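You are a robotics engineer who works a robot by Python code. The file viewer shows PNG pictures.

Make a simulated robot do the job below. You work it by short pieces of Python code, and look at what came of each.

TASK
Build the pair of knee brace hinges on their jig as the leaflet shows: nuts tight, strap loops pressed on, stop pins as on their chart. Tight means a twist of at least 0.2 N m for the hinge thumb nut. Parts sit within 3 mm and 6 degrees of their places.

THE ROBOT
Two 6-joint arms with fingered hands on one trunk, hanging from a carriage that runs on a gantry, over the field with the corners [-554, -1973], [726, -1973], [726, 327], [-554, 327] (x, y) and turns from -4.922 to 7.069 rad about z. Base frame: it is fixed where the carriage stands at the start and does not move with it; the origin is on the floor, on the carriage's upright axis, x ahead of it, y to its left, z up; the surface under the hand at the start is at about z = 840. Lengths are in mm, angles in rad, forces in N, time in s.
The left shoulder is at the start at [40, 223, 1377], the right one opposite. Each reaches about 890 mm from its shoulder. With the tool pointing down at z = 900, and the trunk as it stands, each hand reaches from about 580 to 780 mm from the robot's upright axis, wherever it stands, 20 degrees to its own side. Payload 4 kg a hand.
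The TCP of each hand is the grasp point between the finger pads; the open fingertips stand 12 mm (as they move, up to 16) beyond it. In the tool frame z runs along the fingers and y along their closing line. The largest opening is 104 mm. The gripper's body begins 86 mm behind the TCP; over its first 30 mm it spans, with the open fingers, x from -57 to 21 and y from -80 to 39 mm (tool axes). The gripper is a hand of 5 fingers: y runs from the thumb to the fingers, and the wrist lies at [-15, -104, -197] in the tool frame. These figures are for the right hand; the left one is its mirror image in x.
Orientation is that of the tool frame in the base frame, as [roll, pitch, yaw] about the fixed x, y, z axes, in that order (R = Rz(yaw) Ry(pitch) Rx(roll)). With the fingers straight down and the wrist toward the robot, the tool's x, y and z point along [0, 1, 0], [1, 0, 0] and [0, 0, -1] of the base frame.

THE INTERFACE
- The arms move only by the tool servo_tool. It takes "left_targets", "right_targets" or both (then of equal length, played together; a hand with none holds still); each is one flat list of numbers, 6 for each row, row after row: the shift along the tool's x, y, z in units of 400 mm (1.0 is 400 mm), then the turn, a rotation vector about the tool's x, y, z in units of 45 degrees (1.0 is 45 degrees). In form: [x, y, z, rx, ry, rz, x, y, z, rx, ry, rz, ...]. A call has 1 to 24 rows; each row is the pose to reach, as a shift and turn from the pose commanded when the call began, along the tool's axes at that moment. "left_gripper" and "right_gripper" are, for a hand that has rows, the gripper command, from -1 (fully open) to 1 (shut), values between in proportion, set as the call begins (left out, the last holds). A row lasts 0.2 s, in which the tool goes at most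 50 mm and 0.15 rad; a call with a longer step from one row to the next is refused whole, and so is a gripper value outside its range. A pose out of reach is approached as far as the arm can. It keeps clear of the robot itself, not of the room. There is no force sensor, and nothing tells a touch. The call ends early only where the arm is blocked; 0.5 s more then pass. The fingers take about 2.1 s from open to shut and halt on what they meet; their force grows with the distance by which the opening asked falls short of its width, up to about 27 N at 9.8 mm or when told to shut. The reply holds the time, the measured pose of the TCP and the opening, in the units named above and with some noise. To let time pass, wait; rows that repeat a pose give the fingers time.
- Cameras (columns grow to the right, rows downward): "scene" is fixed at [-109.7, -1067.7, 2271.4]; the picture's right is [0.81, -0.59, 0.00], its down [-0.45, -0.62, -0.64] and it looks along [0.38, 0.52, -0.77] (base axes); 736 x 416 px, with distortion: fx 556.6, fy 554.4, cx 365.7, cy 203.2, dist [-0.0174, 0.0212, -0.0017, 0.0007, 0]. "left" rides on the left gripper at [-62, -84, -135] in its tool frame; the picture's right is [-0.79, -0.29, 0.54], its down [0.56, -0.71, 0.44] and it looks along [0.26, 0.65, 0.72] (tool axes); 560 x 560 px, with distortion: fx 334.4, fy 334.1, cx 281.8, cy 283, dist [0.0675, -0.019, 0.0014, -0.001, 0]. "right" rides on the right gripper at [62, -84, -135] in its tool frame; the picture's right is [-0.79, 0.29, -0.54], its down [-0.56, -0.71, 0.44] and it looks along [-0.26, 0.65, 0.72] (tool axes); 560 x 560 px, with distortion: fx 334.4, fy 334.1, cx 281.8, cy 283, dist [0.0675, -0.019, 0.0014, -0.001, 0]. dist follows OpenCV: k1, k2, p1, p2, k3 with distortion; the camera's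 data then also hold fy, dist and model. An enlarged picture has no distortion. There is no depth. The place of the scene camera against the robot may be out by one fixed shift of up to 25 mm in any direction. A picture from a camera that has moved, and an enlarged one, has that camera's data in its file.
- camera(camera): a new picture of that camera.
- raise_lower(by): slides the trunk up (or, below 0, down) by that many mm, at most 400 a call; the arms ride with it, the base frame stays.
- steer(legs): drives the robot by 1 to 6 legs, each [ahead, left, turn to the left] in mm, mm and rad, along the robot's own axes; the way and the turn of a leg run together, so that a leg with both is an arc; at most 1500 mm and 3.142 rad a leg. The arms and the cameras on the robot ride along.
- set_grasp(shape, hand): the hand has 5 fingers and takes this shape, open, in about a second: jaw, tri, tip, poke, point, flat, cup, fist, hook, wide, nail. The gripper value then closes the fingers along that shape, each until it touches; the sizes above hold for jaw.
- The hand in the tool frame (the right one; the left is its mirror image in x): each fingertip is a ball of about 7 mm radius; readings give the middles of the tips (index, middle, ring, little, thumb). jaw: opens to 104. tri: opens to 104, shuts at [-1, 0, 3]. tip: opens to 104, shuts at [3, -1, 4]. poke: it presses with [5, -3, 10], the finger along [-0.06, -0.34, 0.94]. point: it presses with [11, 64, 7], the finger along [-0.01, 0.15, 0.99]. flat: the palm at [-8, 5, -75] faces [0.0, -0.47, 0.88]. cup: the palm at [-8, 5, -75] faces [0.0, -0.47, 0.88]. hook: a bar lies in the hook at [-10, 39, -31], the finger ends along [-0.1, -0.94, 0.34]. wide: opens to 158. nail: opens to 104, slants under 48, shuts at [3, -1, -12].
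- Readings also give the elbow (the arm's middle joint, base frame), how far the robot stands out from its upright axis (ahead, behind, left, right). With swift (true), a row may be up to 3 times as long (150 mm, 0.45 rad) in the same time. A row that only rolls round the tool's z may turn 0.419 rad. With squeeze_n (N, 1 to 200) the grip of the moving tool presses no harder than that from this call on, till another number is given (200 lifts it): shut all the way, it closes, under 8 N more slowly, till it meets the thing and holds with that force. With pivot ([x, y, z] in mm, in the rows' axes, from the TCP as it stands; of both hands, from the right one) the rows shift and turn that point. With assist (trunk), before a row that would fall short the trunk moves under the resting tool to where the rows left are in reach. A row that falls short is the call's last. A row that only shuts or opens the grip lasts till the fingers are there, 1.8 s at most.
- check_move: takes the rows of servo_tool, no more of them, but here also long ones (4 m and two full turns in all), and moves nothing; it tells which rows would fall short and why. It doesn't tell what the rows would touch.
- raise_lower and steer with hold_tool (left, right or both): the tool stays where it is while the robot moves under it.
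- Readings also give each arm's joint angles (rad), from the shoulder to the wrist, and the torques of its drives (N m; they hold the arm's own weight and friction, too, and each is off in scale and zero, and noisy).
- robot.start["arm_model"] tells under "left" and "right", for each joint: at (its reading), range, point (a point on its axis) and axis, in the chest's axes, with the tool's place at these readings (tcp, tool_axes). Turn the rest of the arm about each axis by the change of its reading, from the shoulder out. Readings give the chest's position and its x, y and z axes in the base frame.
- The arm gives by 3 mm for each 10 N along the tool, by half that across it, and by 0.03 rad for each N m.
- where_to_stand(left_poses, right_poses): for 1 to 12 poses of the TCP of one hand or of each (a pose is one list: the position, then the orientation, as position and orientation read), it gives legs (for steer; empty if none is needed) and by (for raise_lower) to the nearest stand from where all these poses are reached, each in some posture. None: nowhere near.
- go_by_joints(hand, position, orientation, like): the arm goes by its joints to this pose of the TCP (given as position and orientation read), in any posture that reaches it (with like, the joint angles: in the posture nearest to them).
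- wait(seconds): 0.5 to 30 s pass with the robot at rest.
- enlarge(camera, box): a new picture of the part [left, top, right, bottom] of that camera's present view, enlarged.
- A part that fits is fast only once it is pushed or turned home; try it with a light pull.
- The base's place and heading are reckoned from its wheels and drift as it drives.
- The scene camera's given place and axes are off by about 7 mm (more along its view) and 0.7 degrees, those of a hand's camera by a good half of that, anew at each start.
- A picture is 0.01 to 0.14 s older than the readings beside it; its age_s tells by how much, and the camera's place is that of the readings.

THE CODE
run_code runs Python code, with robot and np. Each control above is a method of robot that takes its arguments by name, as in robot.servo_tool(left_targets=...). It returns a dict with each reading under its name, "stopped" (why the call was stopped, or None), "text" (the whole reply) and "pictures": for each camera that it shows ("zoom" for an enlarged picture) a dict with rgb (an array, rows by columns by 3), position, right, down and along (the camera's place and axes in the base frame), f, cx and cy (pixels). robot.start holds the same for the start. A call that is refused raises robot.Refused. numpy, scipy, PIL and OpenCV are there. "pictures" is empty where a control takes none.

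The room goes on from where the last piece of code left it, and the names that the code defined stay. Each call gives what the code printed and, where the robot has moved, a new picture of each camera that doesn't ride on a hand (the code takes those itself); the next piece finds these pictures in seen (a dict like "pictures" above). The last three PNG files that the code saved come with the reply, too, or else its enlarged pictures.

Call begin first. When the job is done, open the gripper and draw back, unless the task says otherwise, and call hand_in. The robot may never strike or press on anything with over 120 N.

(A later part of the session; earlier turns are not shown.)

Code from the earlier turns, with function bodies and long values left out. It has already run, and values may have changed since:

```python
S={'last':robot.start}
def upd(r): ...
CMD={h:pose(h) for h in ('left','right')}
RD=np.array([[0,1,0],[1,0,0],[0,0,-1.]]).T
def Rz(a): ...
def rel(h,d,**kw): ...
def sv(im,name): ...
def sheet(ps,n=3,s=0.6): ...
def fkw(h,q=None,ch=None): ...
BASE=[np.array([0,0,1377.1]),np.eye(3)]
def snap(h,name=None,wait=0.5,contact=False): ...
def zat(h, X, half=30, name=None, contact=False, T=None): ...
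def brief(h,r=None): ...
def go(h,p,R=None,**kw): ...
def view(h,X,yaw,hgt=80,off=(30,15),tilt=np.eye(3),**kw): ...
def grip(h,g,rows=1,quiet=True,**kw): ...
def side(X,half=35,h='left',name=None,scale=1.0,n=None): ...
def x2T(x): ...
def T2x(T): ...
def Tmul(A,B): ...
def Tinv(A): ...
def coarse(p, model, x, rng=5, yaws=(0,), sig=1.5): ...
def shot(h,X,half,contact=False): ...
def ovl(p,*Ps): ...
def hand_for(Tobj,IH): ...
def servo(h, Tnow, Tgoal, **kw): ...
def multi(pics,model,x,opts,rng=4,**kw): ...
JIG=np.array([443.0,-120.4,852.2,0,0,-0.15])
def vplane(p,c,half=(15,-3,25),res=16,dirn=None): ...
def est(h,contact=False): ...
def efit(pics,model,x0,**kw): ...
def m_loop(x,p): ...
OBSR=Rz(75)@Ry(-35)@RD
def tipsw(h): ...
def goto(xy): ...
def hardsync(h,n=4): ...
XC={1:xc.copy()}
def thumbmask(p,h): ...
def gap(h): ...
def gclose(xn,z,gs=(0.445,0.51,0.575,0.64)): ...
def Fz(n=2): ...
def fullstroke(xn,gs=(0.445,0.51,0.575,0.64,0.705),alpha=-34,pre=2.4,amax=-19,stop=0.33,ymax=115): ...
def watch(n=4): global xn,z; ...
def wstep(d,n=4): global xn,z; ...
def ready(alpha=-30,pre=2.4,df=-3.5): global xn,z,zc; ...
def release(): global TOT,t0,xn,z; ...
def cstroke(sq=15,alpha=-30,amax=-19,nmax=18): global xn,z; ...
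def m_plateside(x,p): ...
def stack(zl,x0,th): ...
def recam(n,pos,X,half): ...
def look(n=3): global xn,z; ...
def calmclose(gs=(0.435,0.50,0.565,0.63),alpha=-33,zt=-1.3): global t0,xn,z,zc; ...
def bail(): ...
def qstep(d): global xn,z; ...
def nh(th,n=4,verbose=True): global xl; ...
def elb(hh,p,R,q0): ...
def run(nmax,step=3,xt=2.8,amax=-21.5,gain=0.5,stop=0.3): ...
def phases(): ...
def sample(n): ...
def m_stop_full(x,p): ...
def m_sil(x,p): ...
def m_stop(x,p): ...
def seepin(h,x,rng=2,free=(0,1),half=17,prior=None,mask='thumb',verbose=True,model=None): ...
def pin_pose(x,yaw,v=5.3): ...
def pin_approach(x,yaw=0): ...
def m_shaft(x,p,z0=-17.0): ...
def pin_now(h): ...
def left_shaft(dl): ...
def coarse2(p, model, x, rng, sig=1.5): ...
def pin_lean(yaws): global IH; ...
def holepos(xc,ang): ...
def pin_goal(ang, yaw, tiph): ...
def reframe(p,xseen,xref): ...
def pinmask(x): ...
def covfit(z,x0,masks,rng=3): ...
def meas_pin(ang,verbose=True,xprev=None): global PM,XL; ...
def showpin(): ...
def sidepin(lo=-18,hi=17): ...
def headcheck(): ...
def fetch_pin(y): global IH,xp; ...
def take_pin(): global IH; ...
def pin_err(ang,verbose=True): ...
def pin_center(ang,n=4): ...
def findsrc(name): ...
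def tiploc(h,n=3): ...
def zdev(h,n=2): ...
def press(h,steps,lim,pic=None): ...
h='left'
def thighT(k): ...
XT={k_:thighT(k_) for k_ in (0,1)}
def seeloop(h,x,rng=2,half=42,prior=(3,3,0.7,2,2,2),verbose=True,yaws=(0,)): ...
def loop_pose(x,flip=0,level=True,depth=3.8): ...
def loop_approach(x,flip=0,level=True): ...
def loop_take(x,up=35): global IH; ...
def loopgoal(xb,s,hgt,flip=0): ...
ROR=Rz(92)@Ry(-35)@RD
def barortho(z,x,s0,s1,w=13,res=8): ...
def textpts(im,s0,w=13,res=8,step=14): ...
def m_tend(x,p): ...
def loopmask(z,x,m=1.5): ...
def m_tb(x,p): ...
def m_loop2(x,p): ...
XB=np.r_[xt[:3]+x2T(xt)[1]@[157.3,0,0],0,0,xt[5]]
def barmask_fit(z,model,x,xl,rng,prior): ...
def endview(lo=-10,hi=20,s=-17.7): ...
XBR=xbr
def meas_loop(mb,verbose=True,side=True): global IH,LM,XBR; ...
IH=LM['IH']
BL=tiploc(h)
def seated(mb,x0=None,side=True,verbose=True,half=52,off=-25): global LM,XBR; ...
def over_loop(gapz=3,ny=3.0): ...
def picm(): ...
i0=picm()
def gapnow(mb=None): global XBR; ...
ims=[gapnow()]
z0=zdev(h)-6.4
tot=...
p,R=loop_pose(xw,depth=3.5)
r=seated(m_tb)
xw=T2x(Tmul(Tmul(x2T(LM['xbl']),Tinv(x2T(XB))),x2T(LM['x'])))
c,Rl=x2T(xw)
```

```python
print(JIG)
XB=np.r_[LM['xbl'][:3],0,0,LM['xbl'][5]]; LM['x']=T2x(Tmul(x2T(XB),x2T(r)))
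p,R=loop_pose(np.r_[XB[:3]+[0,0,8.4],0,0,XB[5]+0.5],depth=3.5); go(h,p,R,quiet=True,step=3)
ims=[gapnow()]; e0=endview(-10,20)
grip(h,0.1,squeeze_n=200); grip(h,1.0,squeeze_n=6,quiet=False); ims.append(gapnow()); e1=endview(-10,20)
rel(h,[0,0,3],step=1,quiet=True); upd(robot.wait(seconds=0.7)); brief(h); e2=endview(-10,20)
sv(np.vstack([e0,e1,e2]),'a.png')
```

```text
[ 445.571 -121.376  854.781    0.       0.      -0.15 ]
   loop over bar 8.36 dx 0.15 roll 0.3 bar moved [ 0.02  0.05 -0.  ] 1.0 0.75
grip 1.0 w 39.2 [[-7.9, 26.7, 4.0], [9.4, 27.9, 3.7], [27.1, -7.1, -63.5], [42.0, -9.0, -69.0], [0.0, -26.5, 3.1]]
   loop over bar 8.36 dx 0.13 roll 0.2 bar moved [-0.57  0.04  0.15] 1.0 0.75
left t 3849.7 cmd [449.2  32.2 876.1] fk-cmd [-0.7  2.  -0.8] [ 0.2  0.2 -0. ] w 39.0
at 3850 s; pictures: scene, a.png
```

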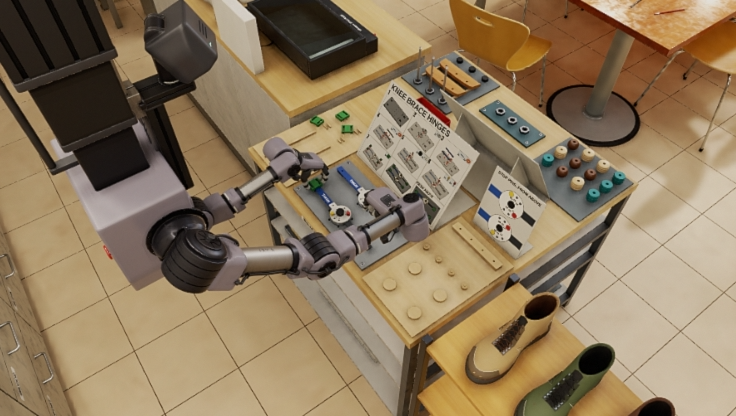

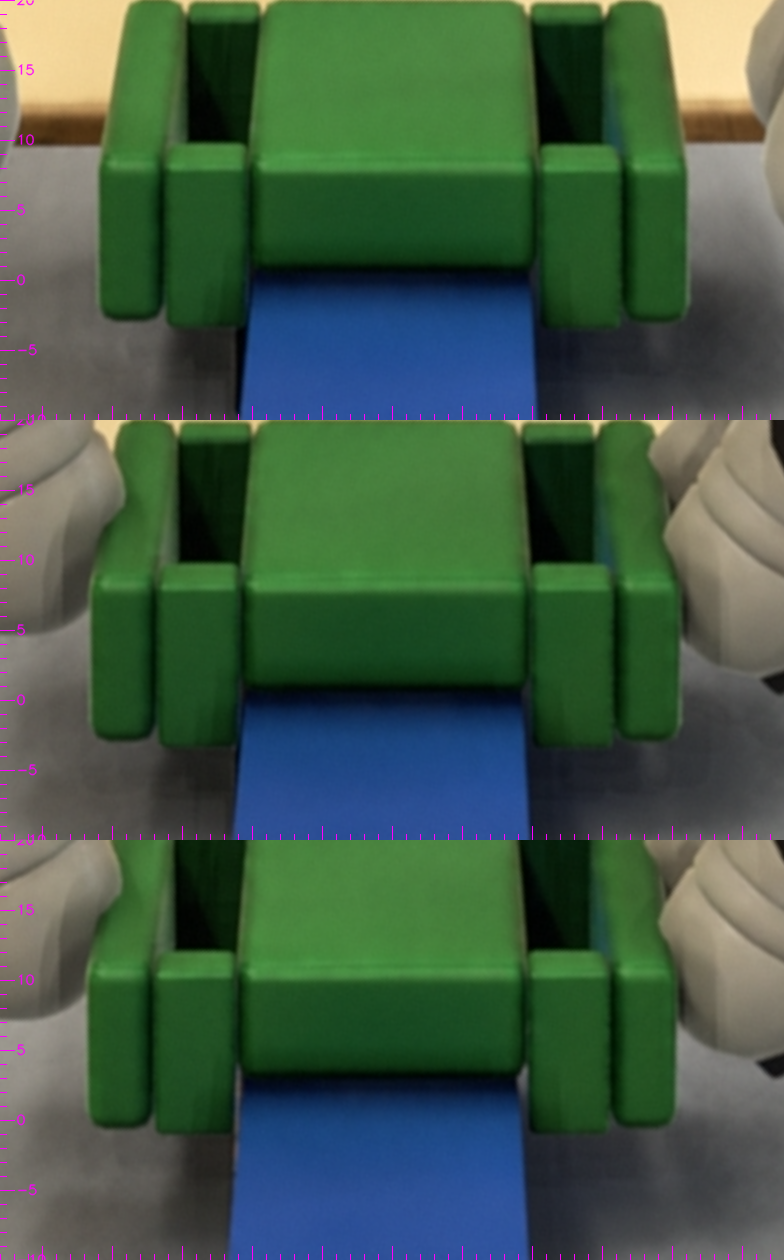

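```python
rel(h,[-2.3,0,-1],step=1,quiet=True); rel(h,[0,0,-2.2],step=1,quiet=True); upd(robot.wait(seconds=0.5))
grip(h,-0.05,squeeze_n=200); rel(h,[0,0,45],step=6,quiet=True); upd(robot.wait(seconds=0.5))
XB[0]-=3; XB[5]+=1.1; XBR[0]-=3; XBR[5]+=1.1
r=seated(m_tb); sv(LM['ov'],'a.png')
XBs={('t',0):LM['xbl'].copy()}
zr=side(XC[0][:3]+[0,30,-5],75,h='right',n=700); sv(zr['up'],'b.png')
```

```text
STOPPED/SHORT None
time: 3855.9
left_position: [446.0, 33.8, 910.7]
left_orientation: [-3.141, -0.004, 1.558]
left_width: 54.0
left_shape: tri
left_fingertips: [[-9.0, 33.1, 3.7], [10.3, 33.6, 4.4], [25.5, -6.5, -55.2], [42.0, -9.9, -62.4], [-0.4, -35.0, 2.4]]
left_joint angles: [0.175, -0.201, 0.0, 1.684, -0.183, -1.213, -0.04]
left_joint torques: [11.71, -2.81, -0.6, 7.58, -0.92, 0.69, 0.02]
left_elbow: [39.6, -11.7, 1050.9]
left hand out of reach, approached as far as the arm can: row 8 (row 8: the arm would me
Traceback (most recent call last):
  File "code3", line 49, in rel
    def rel(h,d,**kw): return move(h,CMD[h][0]+np.array(d,float),**kw)
                              ~~~~^^^^^^^^^^^^^^^^^^^^^^^^^^^^^^^^^^^^
  File "code3", line 48, in move
    return play(h,interp(p0,R0,p,R,step,astep),grip,**kw)
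  File "code69", line 5, in play
    r=_play(h,poses,grip,quiet,**kw)
  File "code167", line 17, in _play
    print('STOPPED/SHORT',r['stopped']); print(r['text'][:500]); hardsync(h,2); raise RuntimeError('short')
                                                                                ^^^^^^^^^^^^^^^^^^^^^^^^^^^
RuntimeError: short
at 3857 s; pictures: scene
```

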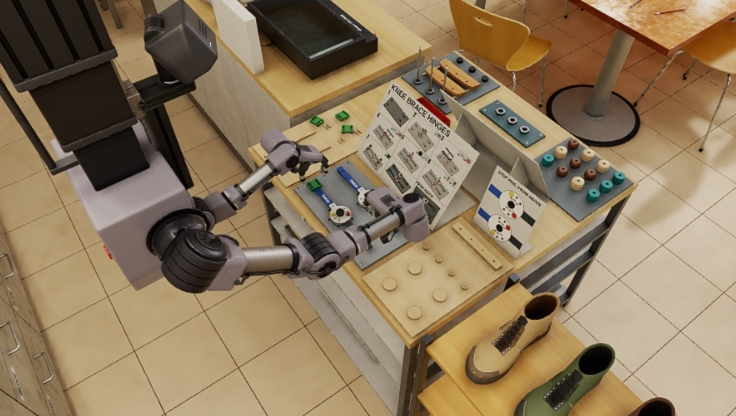

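```python
rel(h,[0,25,5],quiet=True); upd(robot.wait(seconds=0.5))
XB[0]-=3; XB[5]+=1.1; XBR[0]-=3; XBR[5]+=1.1
r=seated(m_tb); sv(LM['ov'],'a.png')
XBs={('t',0):LM['xbl'].copy()}
zr=side(XC[0][:3]+[0,30,-5],75,h='right',n=700); sv(zr['up'],'b.png')
```

```text
loop-in-bar [ 0.17 -0.22  8.34  0.82 -0.4   0.68] q 0.79 1.0 1.0 bar [445.4  34.8 865.3   0.   -0.   89.6]
at 3858 s; pictures: scene, a.png, b.png
```

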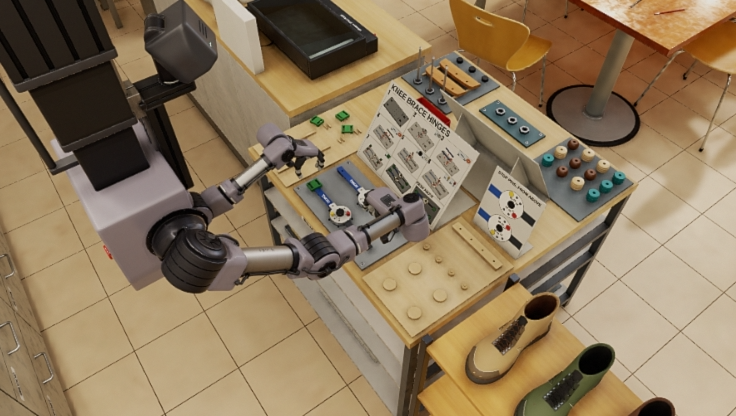

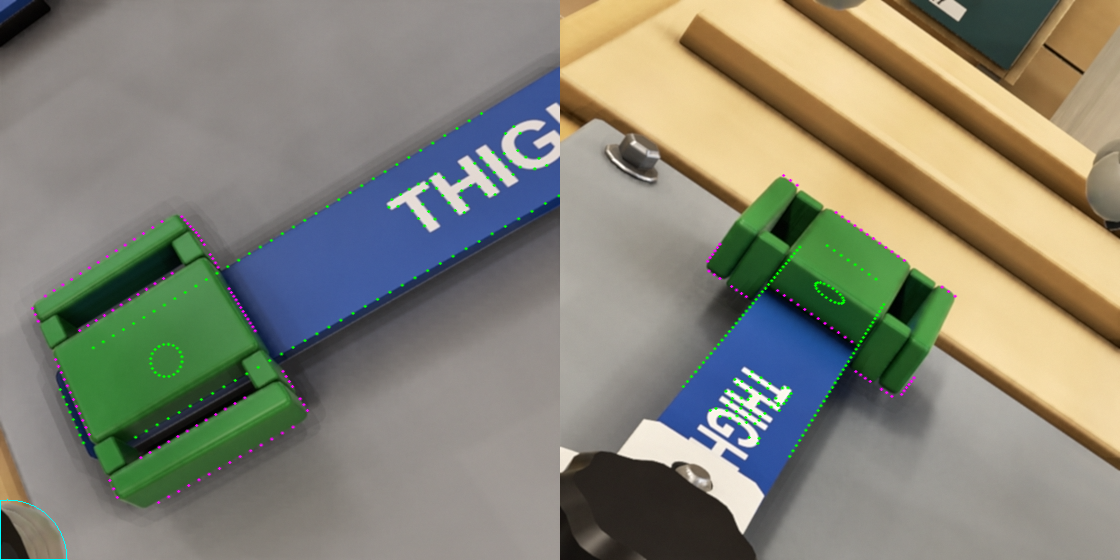

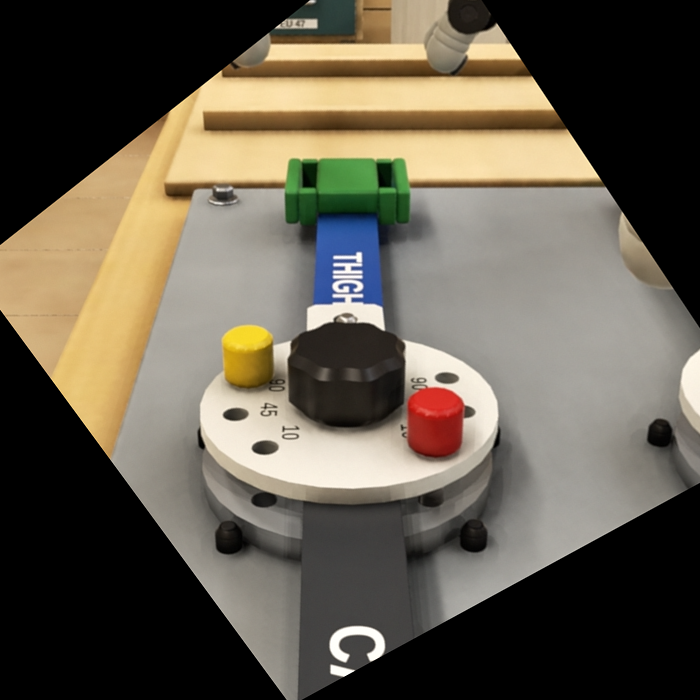

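```python
go(h,BASE[0]*[1,1,0]+[530,320,960],RD,quiet=True)
go('right',BASE[0]*[1,1,0]+[455,-140,985],OBSR,quiet=True)
goto([BASE[0][0],-90]); goto([135,-90]); hardsync('left',3); hardsync('right',2)
XLo={'B':np.r_[628,305,860,0,0,15.],'C':np.r_[695,202,860,0,0,53.],'D':np.r_[720,270,863,0,0,93.]}
view(h,[700,235,860],0,hgt=85,off=(25,25))
ims=[];VZ={}
for n_ in 'BCD':
    z=shot(h,XLo[n_][:3]-[0,0,3],42); VZ[n_]=z
    x=multi([z],m_loop2,XLo[n_],[(0,0,0),(0,0,4),(0,0,-4),(5,0,0),(-5,0,0),(0,5,0),(0,-5,0)],rng=7,prior=[5,5,3,6,6,6]); XLo[n_]=x; ims.append(ovl(z,m_loop2(x,z)[0]))
sv(np.hstack(ims),'a.png'); sv(snap(h)['rgb'],'b.png')
```

```text
base [ -89.9  -91.1 1377.1] 0.07
base [ 133.9  -88.9 1377.1] 0.07
best 4.93 [631.32 308.27 859.98  -0.45   5.06  18.22]
best 4.99 [694.82 203.68 862.48   1.46  -1.4   54.56]
best 5.07 [718.64 270.38 867.22   1.23  -1.04  95.99]
at 3870 s; pictures: scene, a.png, b.png
```

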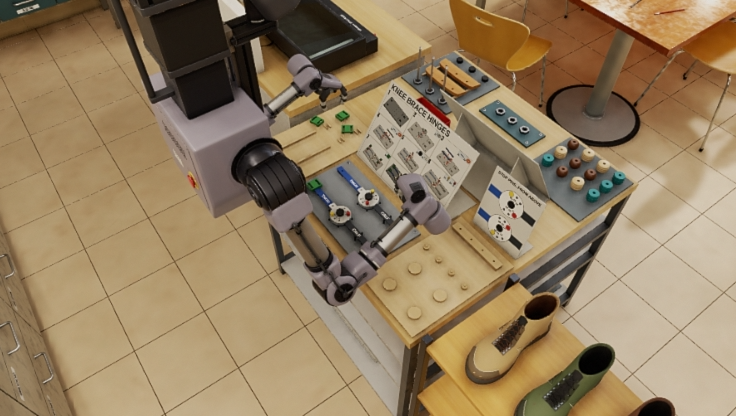

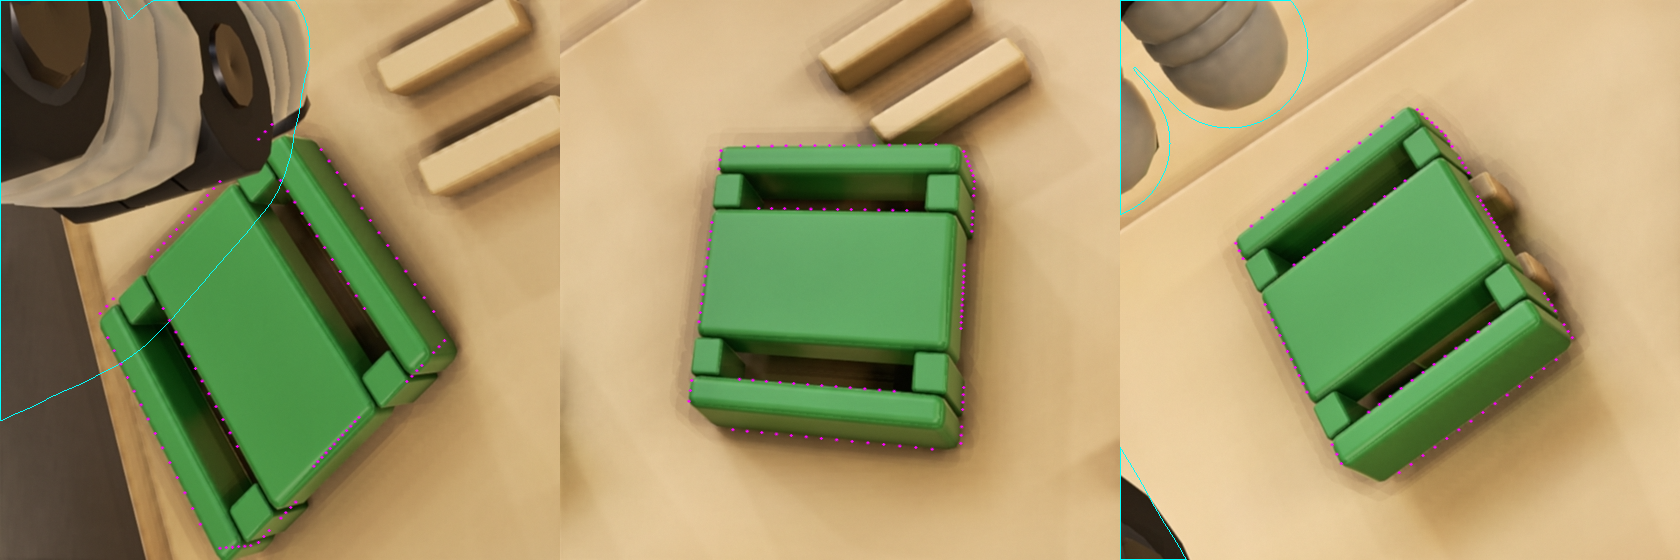

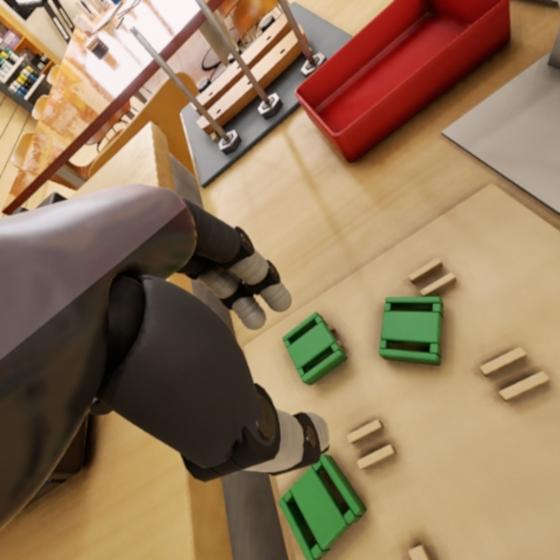

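```python
m_loop_old=m_loop
m_loop=m_loop2
grip(h,-0.08,squeeze_n=200)
xL=loop_approach(np.r_[XLo['D'][:3],0,0,XLo['D'][5]])
```

```text
fit [719.01 269.91 866.19   1.24  -1.23  96.36] n 95 good 0.91 med 0.061
fit [719.32 269.84 866.17   1.03  -1.46  96.32] n 94 good 0.87 med 0.048
fit [719.99 270.44 864.8    0.24  -1.41  96.25] n 85 good 0.89 med 0.033
tips in loop frame [[ -9.6 -34.8  -2.5]
 [  8.3 -34.2  -3.3]
 [ -2.5  36.9  -2.5]]
left t 3875.7 cmd [719.9 268.9 865.9] fk-cmd [-1.1 -0.2 -1.3] [0.1 0.2 0.1] w 56.3
at 3876 s; pictures: scene, a.png
```

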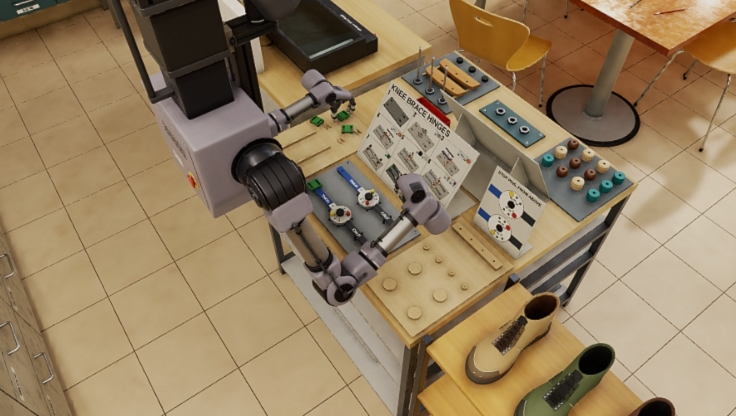

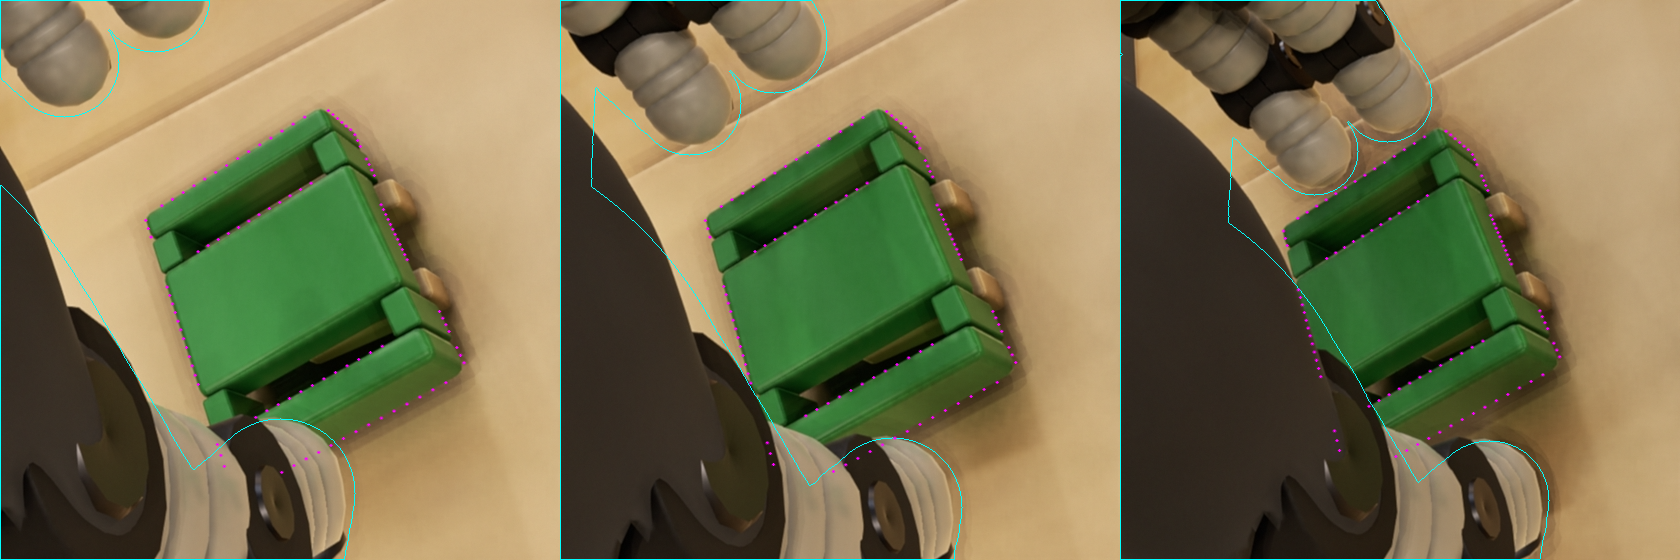

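```python
z2=loop_take(np.r_[719.4,269.9,866,0,0,96.3],up=40); sv(np.hstack([z2['ov'],z2['rgb']]),'a.png')
```

```text
grip 1.0 w 38.1 [[-8.0, 26.2, 4.5], [9.2, 25.4, 4.1], [27.0, -6.9, -65.0], [43.1, -8.4, -68.8], [-0.1, -27.1, 2.7]]
fit [718.81 270.16 905.06   0.25  -1.56  97.36] n 60 good 0.92 med 0.037
in hand [ 1.45 -0.76  0.68] change [ 0.38 -0.48  0.99] [ 0.27  1.55 -1.06]
[[-8.0, 26.2, 4.5], [9.8, 24.9, 3.8], [26.9, -4.9, -64.7], [43.0, -7.4, -69.9], [-0.1, -27.1, 2.7]]
at 3882 s; pictures: scene, a.png
```

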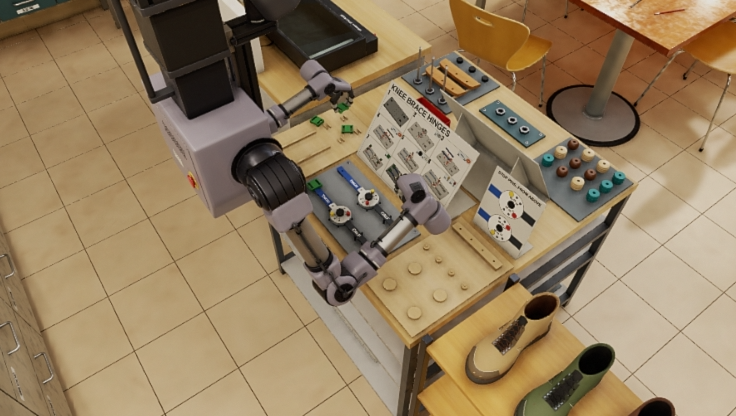

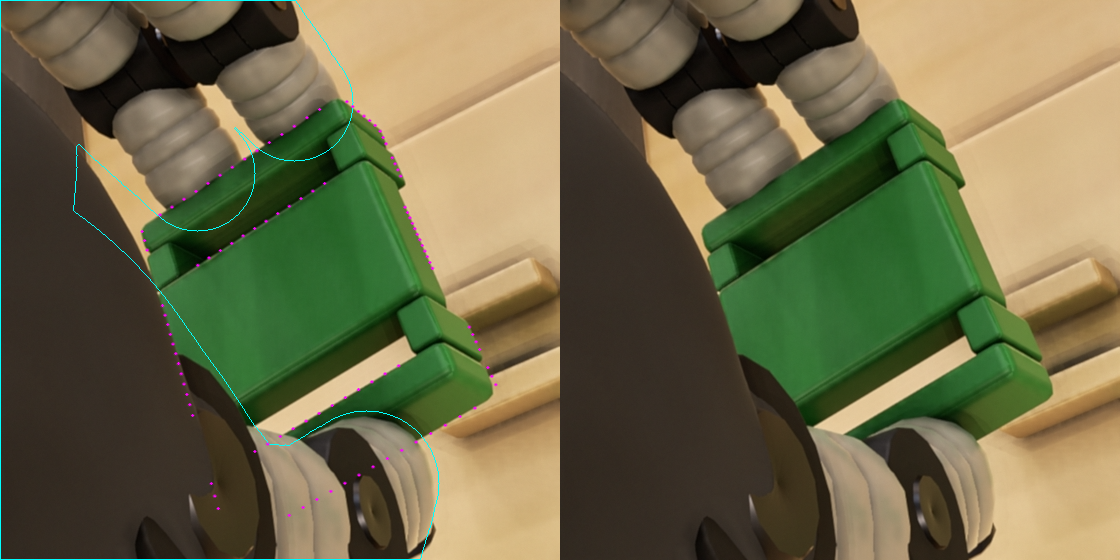

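```python
k=1
go(h,CMD[h][0]+[0,0,25],quiet=True); go(h,BASE[0]*[1,1,0]+[535,305,935],RD,quiet=True)
goto([25,BASE[0][1]]); goto([25,-225]); hardsync('left',3)
go('right',BASE[0]*[1,1,0]+[570,-15,950],ROR,quiet=True); hardsync('right',2)
E=XT[k][:3]+x2T(XT[k])[1]@[157.3,0,0]; XB=np.r_[E,0,0,XT[k][5]]; XB[2]=865.2
go(h,*hand_for(loopgoal(XB,45,30),IH),quiet=True); upd(robot.wait(seconds=0.5))
xl=T2x(Tmul(est(h),IH)); c,R=x2T(XB)
z=loopmask(shot(h,c+R@[-28,0,0],55),xl)
xb=efit([z],m_tb,coarse(z,m_tb,XB,rng=7,yaws=(-1.5,0,1.5)),search=(1.5,1,0.6,0.3),prior=[3,3,1,0.3,0.3,2]); XB=np.r_[xb[:3],0,0,xb[5]]
zr=zat('right',XB[:3]+[0,0,3],34); zr['mask']=np.full((560,560),255,np.uint8); XBR,qr,zrq=barmask_fit(zr,m_tb,XB,xl,4,[3,1,3,0.3,0.3,1]); print(XBR,qr,zr['position'])
sv(np.hstack([ovl(z,m_tb(xb,z)[0]),ovl(zrq,m_tb(XBR,zr)[0])]),'a.png')
```

```text
base [  25.5  -89.2 1377.1] 0.07
base [  25.1 -226.3 1377.1] 0.07
fit [557.34  34.09 865.26   0.45   0.11  89.24] n 154 good 0.97 med 0.02
[557.729  30.732 864.482  -0.006   0.174  89.223] 1.0 [ 541.817 -391.053 1009.02 ]
at 3894 s; pictures: scene, a.png
```

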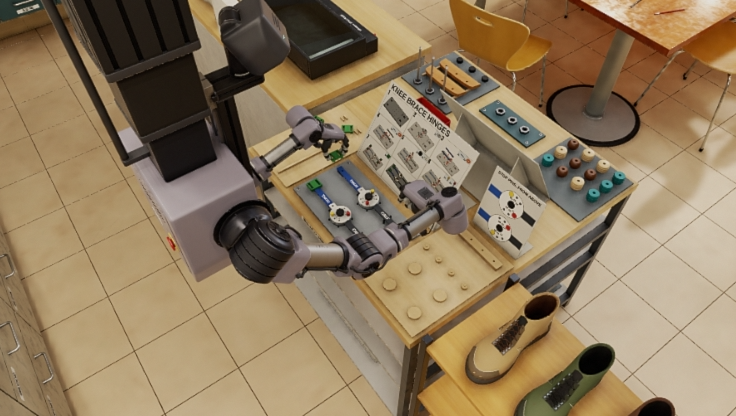

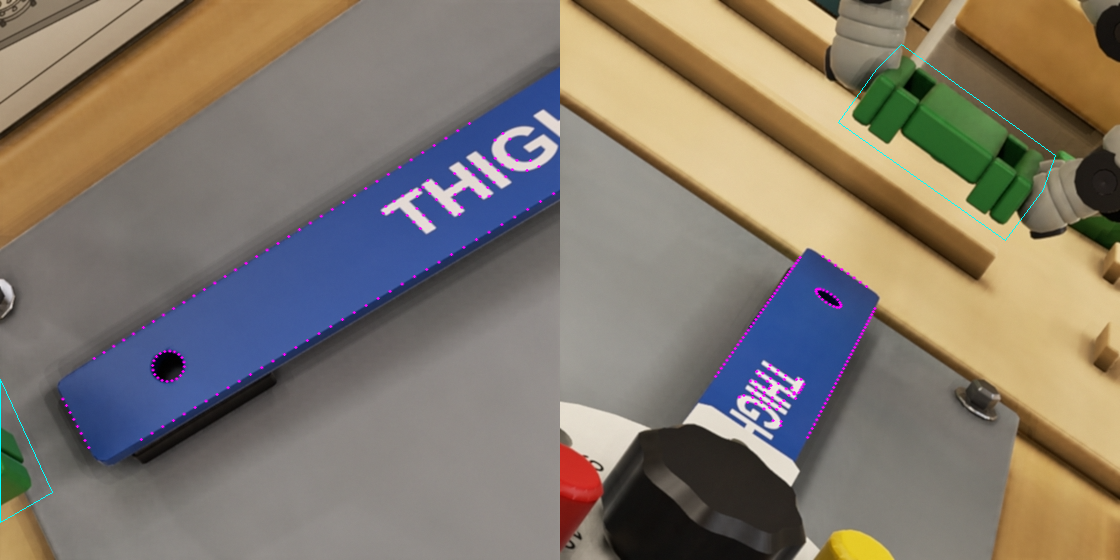

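```python
def loop_align(mb,side=True):
    global IH
    go(h,*hand_for(loopgoal(XB,0,20),IH),quiet=True,step=15); go(h,*hand_for(loopgoal(XB,0,8),IH),quiet=True,step=6); upd(robot.wait(seconds=0.5))
    r=meas_loop(mb,side=side); IH=LM['IH']; r=meas_loop(mb,side=side); IH=LM['IH']
    servo(h,x2T(LM['x']),(XB[:3]+[0,0,13.2],Rz(XB[5])),quiet=True,step=3); upd(robot.wait(seconds=0.7))
    for i in range(3):
        r=meas_loop(mb,side=side)
        if np.abs(r[:2]).max()<0.35: break
        rel(h,-0.7*Rz(XB[5])@[r[0],r[1],0],quiet=True); upd(robot.wait(seconds=0.7))
    return r
r=loop_align(m_tb); sv(endview(),'b.png'); sv(LM['ov'],'a.png')
```

```text
loop-in-bar [-0.48  1.56 20.07  1.43 -0.76  0.46] prior [ 0.18  0.56 18.18 -0.08 -0.02  0.04] q 0.69 1.0 0.74 IH [ 0.71 -1.73 -1.19]
loop-in-bar [-0.79  2.23 21.23  2.38 -0.22  0.42] prior [-0.48  1.56 20.06  1.44 -0.76  0.46] q 0.66 1.0 0.69 IH [ 0.37 -2.39 -2.35]
loop-in-bar [-0.89 -0.32 14.37  0.68 -3.22  0.53] prior [-0.67 -0.45 13.75  0.04  0.06 -0.03] q 0.51 1.0 0.77 IH [ 0.12 -2.49 -2.97]
loop-in-bar [-0.26 -0.18 13.97  0.23 -0.58  0.14] prior [-0.24 -0.13 13.57  0.03  0.06 -0.04] q 0.55 1.0 0.71 IH [ 0.34 -2.32 -2.76]
at 3899 s; pictures: scene, b.png, a.png
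```

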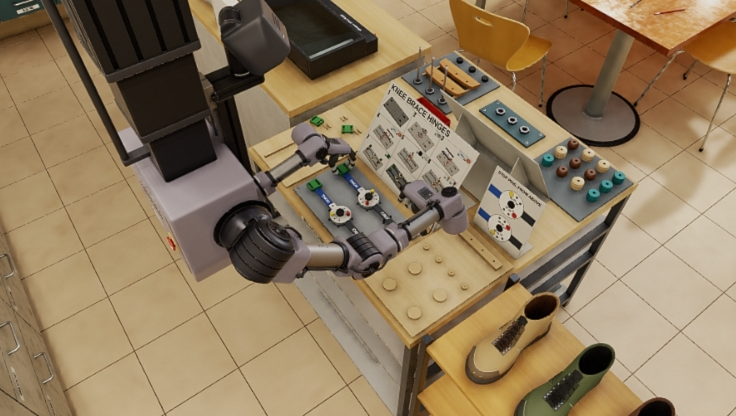

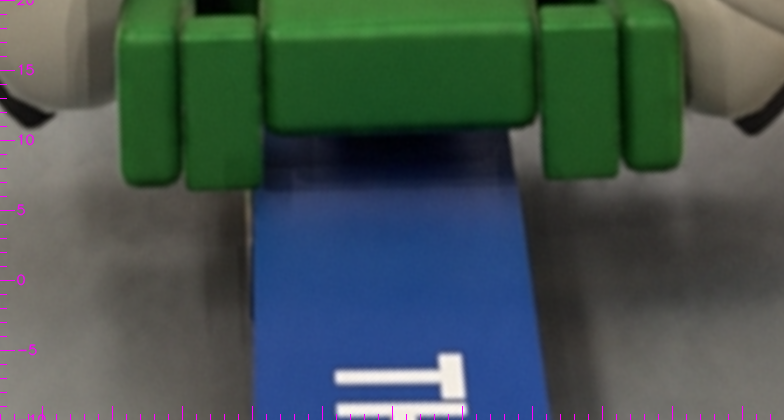

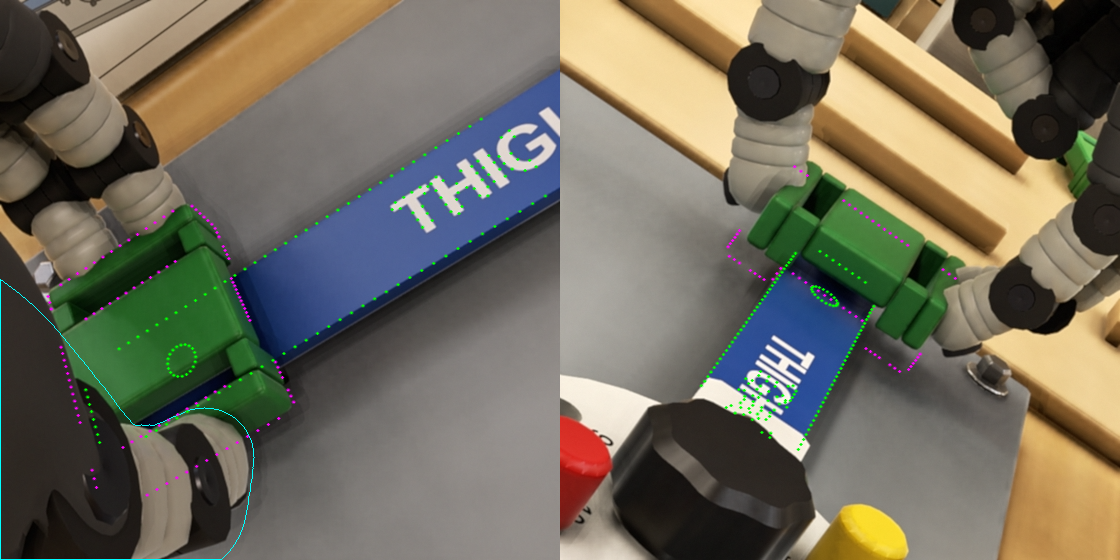

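```python
brief('left'); brief('right'); print(S['last']['left_fingertips'],S['last']['chest position'],BASE[0],XBR)
x0=np.array([557.729,30.732,864.482,0,0,89.223])
zr=zat('right',x0[:3]+[0,0,3],34); zr['mask']=np.full((560,560),255,np.uint8); print(zr['position'])
xl=T2x(Tmul(est(h),IH))
xb2,qr,zrq=barmask_fit(zr,m_tb,x0,xl,0,[3,1,3,0.3,0.3,1]); print(xb2,qr)
sv(np.hstack([ovl(zrq,m_tb(x0,zr)[0]),zr['rgb'],zat(h,xl[:3],36)['rgb']]),'a.png')
```

```text
left t 3898.9 cmd [560.2  34.  874.5] fk-cmd [ 0.3 -0.3  0.7] [-0.2 -0.   0. ] w 36.9  
right t 3898.9 cmd [ 593.9 -242.2  950. ] fk-cmd [ 0.6 -0.3  0.1] [ 0. -0. -0.] w 0.0  
[[-8.4, 23.9, 3.7], [10.6, 23.5, 4.4], [27.2, -4.1, -65.8], [43.0, -7.4, -69.9], [-0.9, -25.8, 2.2]] [25.4, -226.4, 1378.5] [  25.1 -226.3 1377.1] [557.094  12.32  864.821  -0.042  -0.259  89.292]
[ 541.817 -391.053 1009.02 ]
[557.365  30.652 864.697  -0.009  -0.055  89.199] 1.0
at 3899 s; pictures: a.png
```

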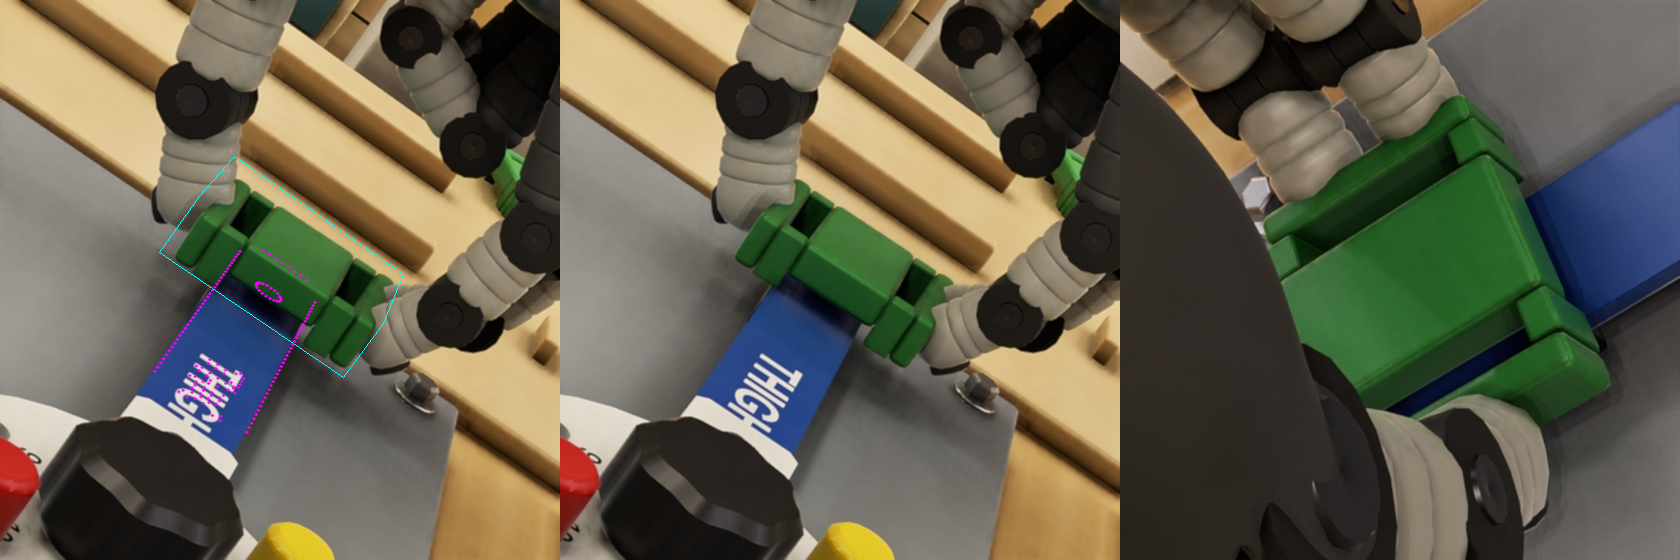

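```python
XBR=xb2
def meas_loop(mb,verbose=True,side=True):
    global IH,XBR,LM
    xl=T2x(Tmul(est(h),IH)); c,R=x2T(XB)
    zl=shot(h,c+R@[-25*MB['dir'],0,3],MB['half']); xbl,ql,zlq=barmask_fit(zl,mb,XB,xl,2,[3,3,0.7,0.3,0.3,1]); zl=thumbmask(zl,h)
    a=reframe(zl,xbl,XB); x0=T2x(Tmul(Tmul(x2T(XB),Tinv(x2T(xbl))),x2T(xl))); P=[a]; qr=0
    if side:
        xm=T2x(Tmul(Tmul(x2T(XBR),Tinv(x2T(XB))),x2T(x0)))
        zr=zat('right',XBR[:3]+[0,0,3],32); zr['mask']=np.full((560,560),255,np.uint8); xr,qr,zrq=barmask_fit(zr,mb,XBR,xm,0,[3,0.1,3,0.1,0.1,1])
        if qr>0.85: XBR=xr
        else: print('POOR right bar fit')
        P.append(reframe(zr,XBR,XB))
    x1=efit(P,m_loop2,x0,search=(2,1.2,0.8,0.5,0.3),prior=[3,3,3,3,3,3] if side else [2,2,0.1,1,1,2],verbose=False); q=S['q']
    r=T2x(Tmul(Tinv(x2T(XB)),x2T(x1))); r0=T2x(Tmul(Tinv(x2T(XB)),x2T(x0)))
    LM=dict(x=x1,x0=x0,xbl=xbl,P=P,T=zl['T'],ov=np.hstack([ovl(p,m_loop2(x1,p)[0],mb(XB,p)[0]) for p in P]),q=min(q,ql))
    LM['IH']=Tmul(Tinv(zl['T']),Tmul(Tmul(x2T(xbl),Tinv(x2T(XB))),x2T(x1)))
    if verbose: print('loop-in-bar',r.round(2),'prior',r0.round(2),'q',round(q,2),round(ql,2),round(qr,2),'IH',LM['IH'][0].round(2),'bar',(xbl-XB)[:3].round(1))
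    return r
MB=dict(dir=1,half=52)
IH=(np.array([0.7,-1.6,-1.2]),IH[1])
r=meas_loop(m_tb); IH=LM['IH']; r=meas_loop(m_tb); sv(endview(),'b.png'); sv(LM['ov'],'a.png')
```

```text
loop-in-bar [ 0.26 -1.39 12.08 -1.03 -0.67 -0.06] prior [ 0.04 -0.99 12.43  0.03  0.06 -0.04] q 0.79 1.0 1.0 IH [ 0.95 -1.22 -0.83] bar [ 0.3  0.6 -2. ]
loop-in-bar [ 0.27 -1.39 12.07 -1.04 -0.66 -0.09] prior [ 0.27 -1.39 12.08 -1.03 -0.67 -0.06] q 0.79 1.0 1.0 IH [ 0.96 -1.22 -0.83] bar [ 0.3  0.6 -2. ]
at 3899 s; pictures: b.png, a.png
```

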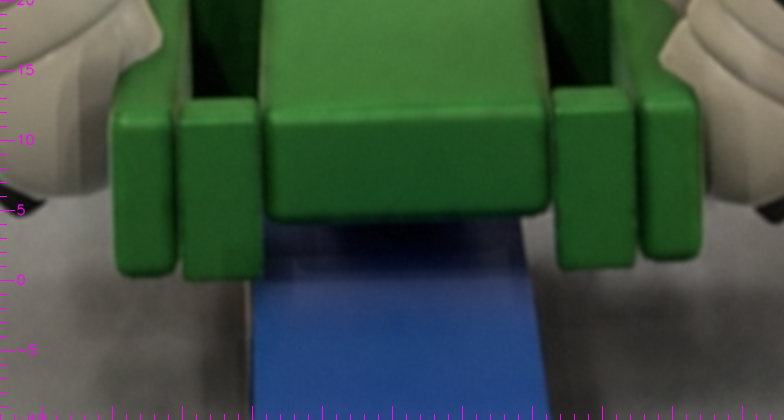

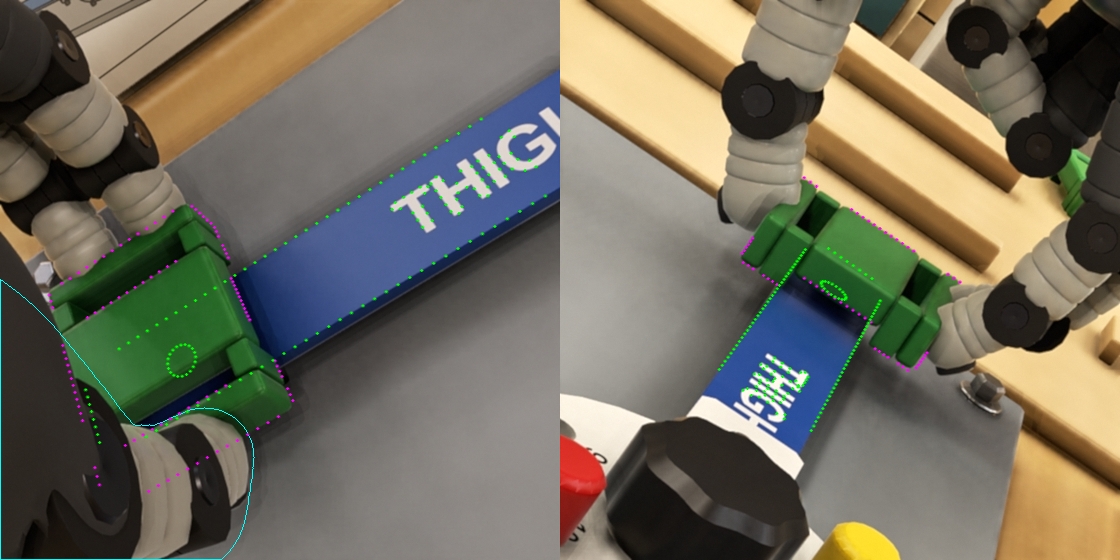

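```python
rel(h,[0,0,4],quiet=True,step=1.5); upd(robot.wait(seconds=0.7)); brief(h)
r=meas_loop(m_tb); IH=LM['IH']; assert LM['q']>0.7
servo(h,x2T(LM['x']),(XB[:3]+[0,0,13.6],Rz(XB[5])),quiet=True,step=2); upd(robot.wait(seconds=0.7)); brief(h)
r=meas_loop(m_tb); sv(endview(),'b.png'); sv(LM['ov'],'a.png')
```

```text
left t 3900.5 cmd [560.2  34.  878.5] fk-cmd [-0.1 -0.3 -0.9] [-0.2  0.  -0. ] w 36.3  
loop-in-bar [ 0.9  -1.05 14.49 -1.64  0.78 -0.25] prior [ 0.66 -1.09 15.03 -1.05 -0.67 -0.04] q 0.82 1.0 0.99 IH [ 1.2 -1.3 -0.3] bar [ 0.5  0.2 -1.2]
left t 3901.8 cmd [559.1  33.1 877.5] fk-cmd [ 1.1 -0.2  0.5] [0.1 0.1 0.2] w 36.3  
loop-in-bar [-0.13 -0.18 14.25  0.29 -0.33  0.27] prior [ 0.04 -0.5  13.73  0.01 -0.05  0.07] q 0.79 1.0 0.99 IH [ 1.02 -1.6  -0.82] bar [ 0.2  0.2 -1.1]
at 3902 s; pictures: scene, b.png, a.png
```

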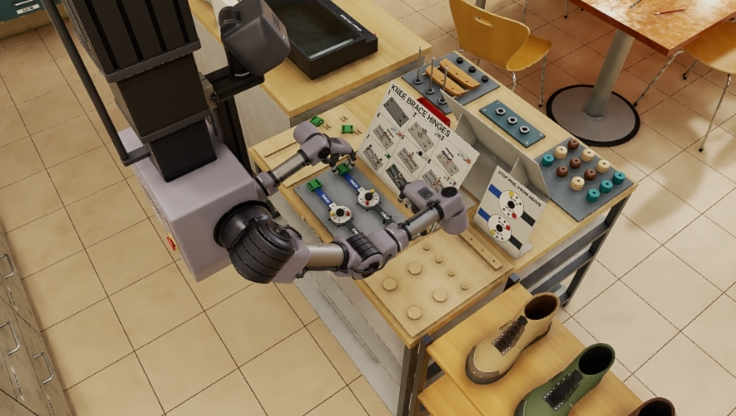

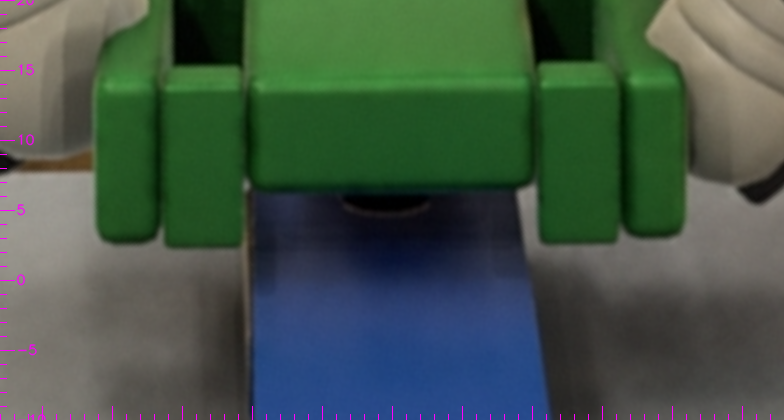

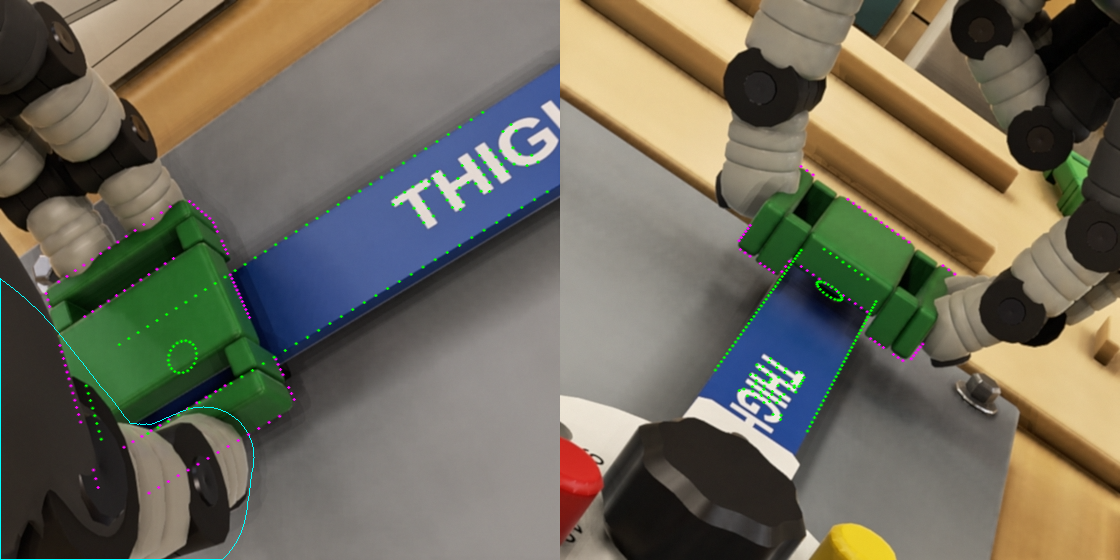

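```python
def loop_down(mb,steps,side=True,pic=True):
    ims=[]; r=None
    for dz in steps:
        rel(h,[0,0,-dz],quiet=True,step=1); upd(robot.wait(seconds=0.6)); brief(h); r1=meas_loop(mb,side=side)
        if pic and side: ims.append(endview(-8,16))
        if np.abs(r1[3:5]).max()>3 or (r is not None and r[2]-r1[2]<0.3*dz): break
        r=r1
    return r1,ims
r,ims=loop_down(m_tb,[2.2,1.5,1.3,1,1,1]); sv(sheet(ims,2,1),'b.png'); sv(LM['ov'],'a.png')
```

```text
left t 3903.3 cmd [559.1  33.1 875.3] fk-cmd [ 0.3 -0.2 -0.5] [0.1 0.2 0.2] w 36.3  
loop-in-bar [-0.06 -0.23 11.86  0.19 -0.36  0.09] prior [ 0.12 -0.5  11.42  0.02 -0.06  0.07] q 0.83 1.0 1.0 IH [ 1.02 -1.56 -0.75] bar [ 0.1  0.1 -1.2]
left t 3904.3 cmd [559.1  33.1 873.8] fk-cmd [ 0.6 -0.3  0.2] [0.1 0.1 0.2] w 36.3  
loop-in-bar [-0.06 -0.19 10.77  0.14 -0.36  0.15] prior [ 0.08 -0.48 10.33  0.04 -0.06  0.06] q 0.84 1.0 1.0 IH [ 1.05 -1.57 -0.75] bar [ 0.1  0.2 -1.5]
left t 3905.4 cmd [559.1  33.1 872.5] fk-cmd [ 0.7 -0.3 -0.1] [0.1 0.1 0.2] w 36.3  
loop-in-bar [-0.1  -0.11  8.94  0.12 -0.22  0.1 ] prior [ 0.04 -0.44  8.41  0.03 -0.05  0.04] q 0.83 1.0 1.0 IH [ 1.05 -1.61 -0.84] bar [ 0.2  0.2 -0.9]
left t 3906.5 cmd [559.1  33.1 871.5] fk-cmd [-0.  -0.3 -0.6] [0.1 0.2 0.2] w 35.7  
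loop-in-bar [-0.11 -0.32  8.27  0.47 -0.45  0.12] prior [ 0.01 -0.48  7.56  0.04 -0.06  0.05] q 0.83 1.0 1.0 IH [ 1.07 -1.44 -1.02] bar [ 0.   0.2 -1.1]
left t 3907.7 cmd [559.1  33.1 870.5] fk-cmd [ 0.  -0.3 -0.2] [0.1 0.2 0.2] w 35.7  
loop-in-bar [-0.1  -0.33  8.26  0.39 -0.4   0.13] prior [ 0.05 -0.57  7.26  0.04 -0.06  0.07] q 0.82 1.0 1.0 IH [ 1.04 -1.51 -1.3 ] bar [-0.   0.2 -1.8]
at 3908 s; pictures: scene, b.png, a.png
```

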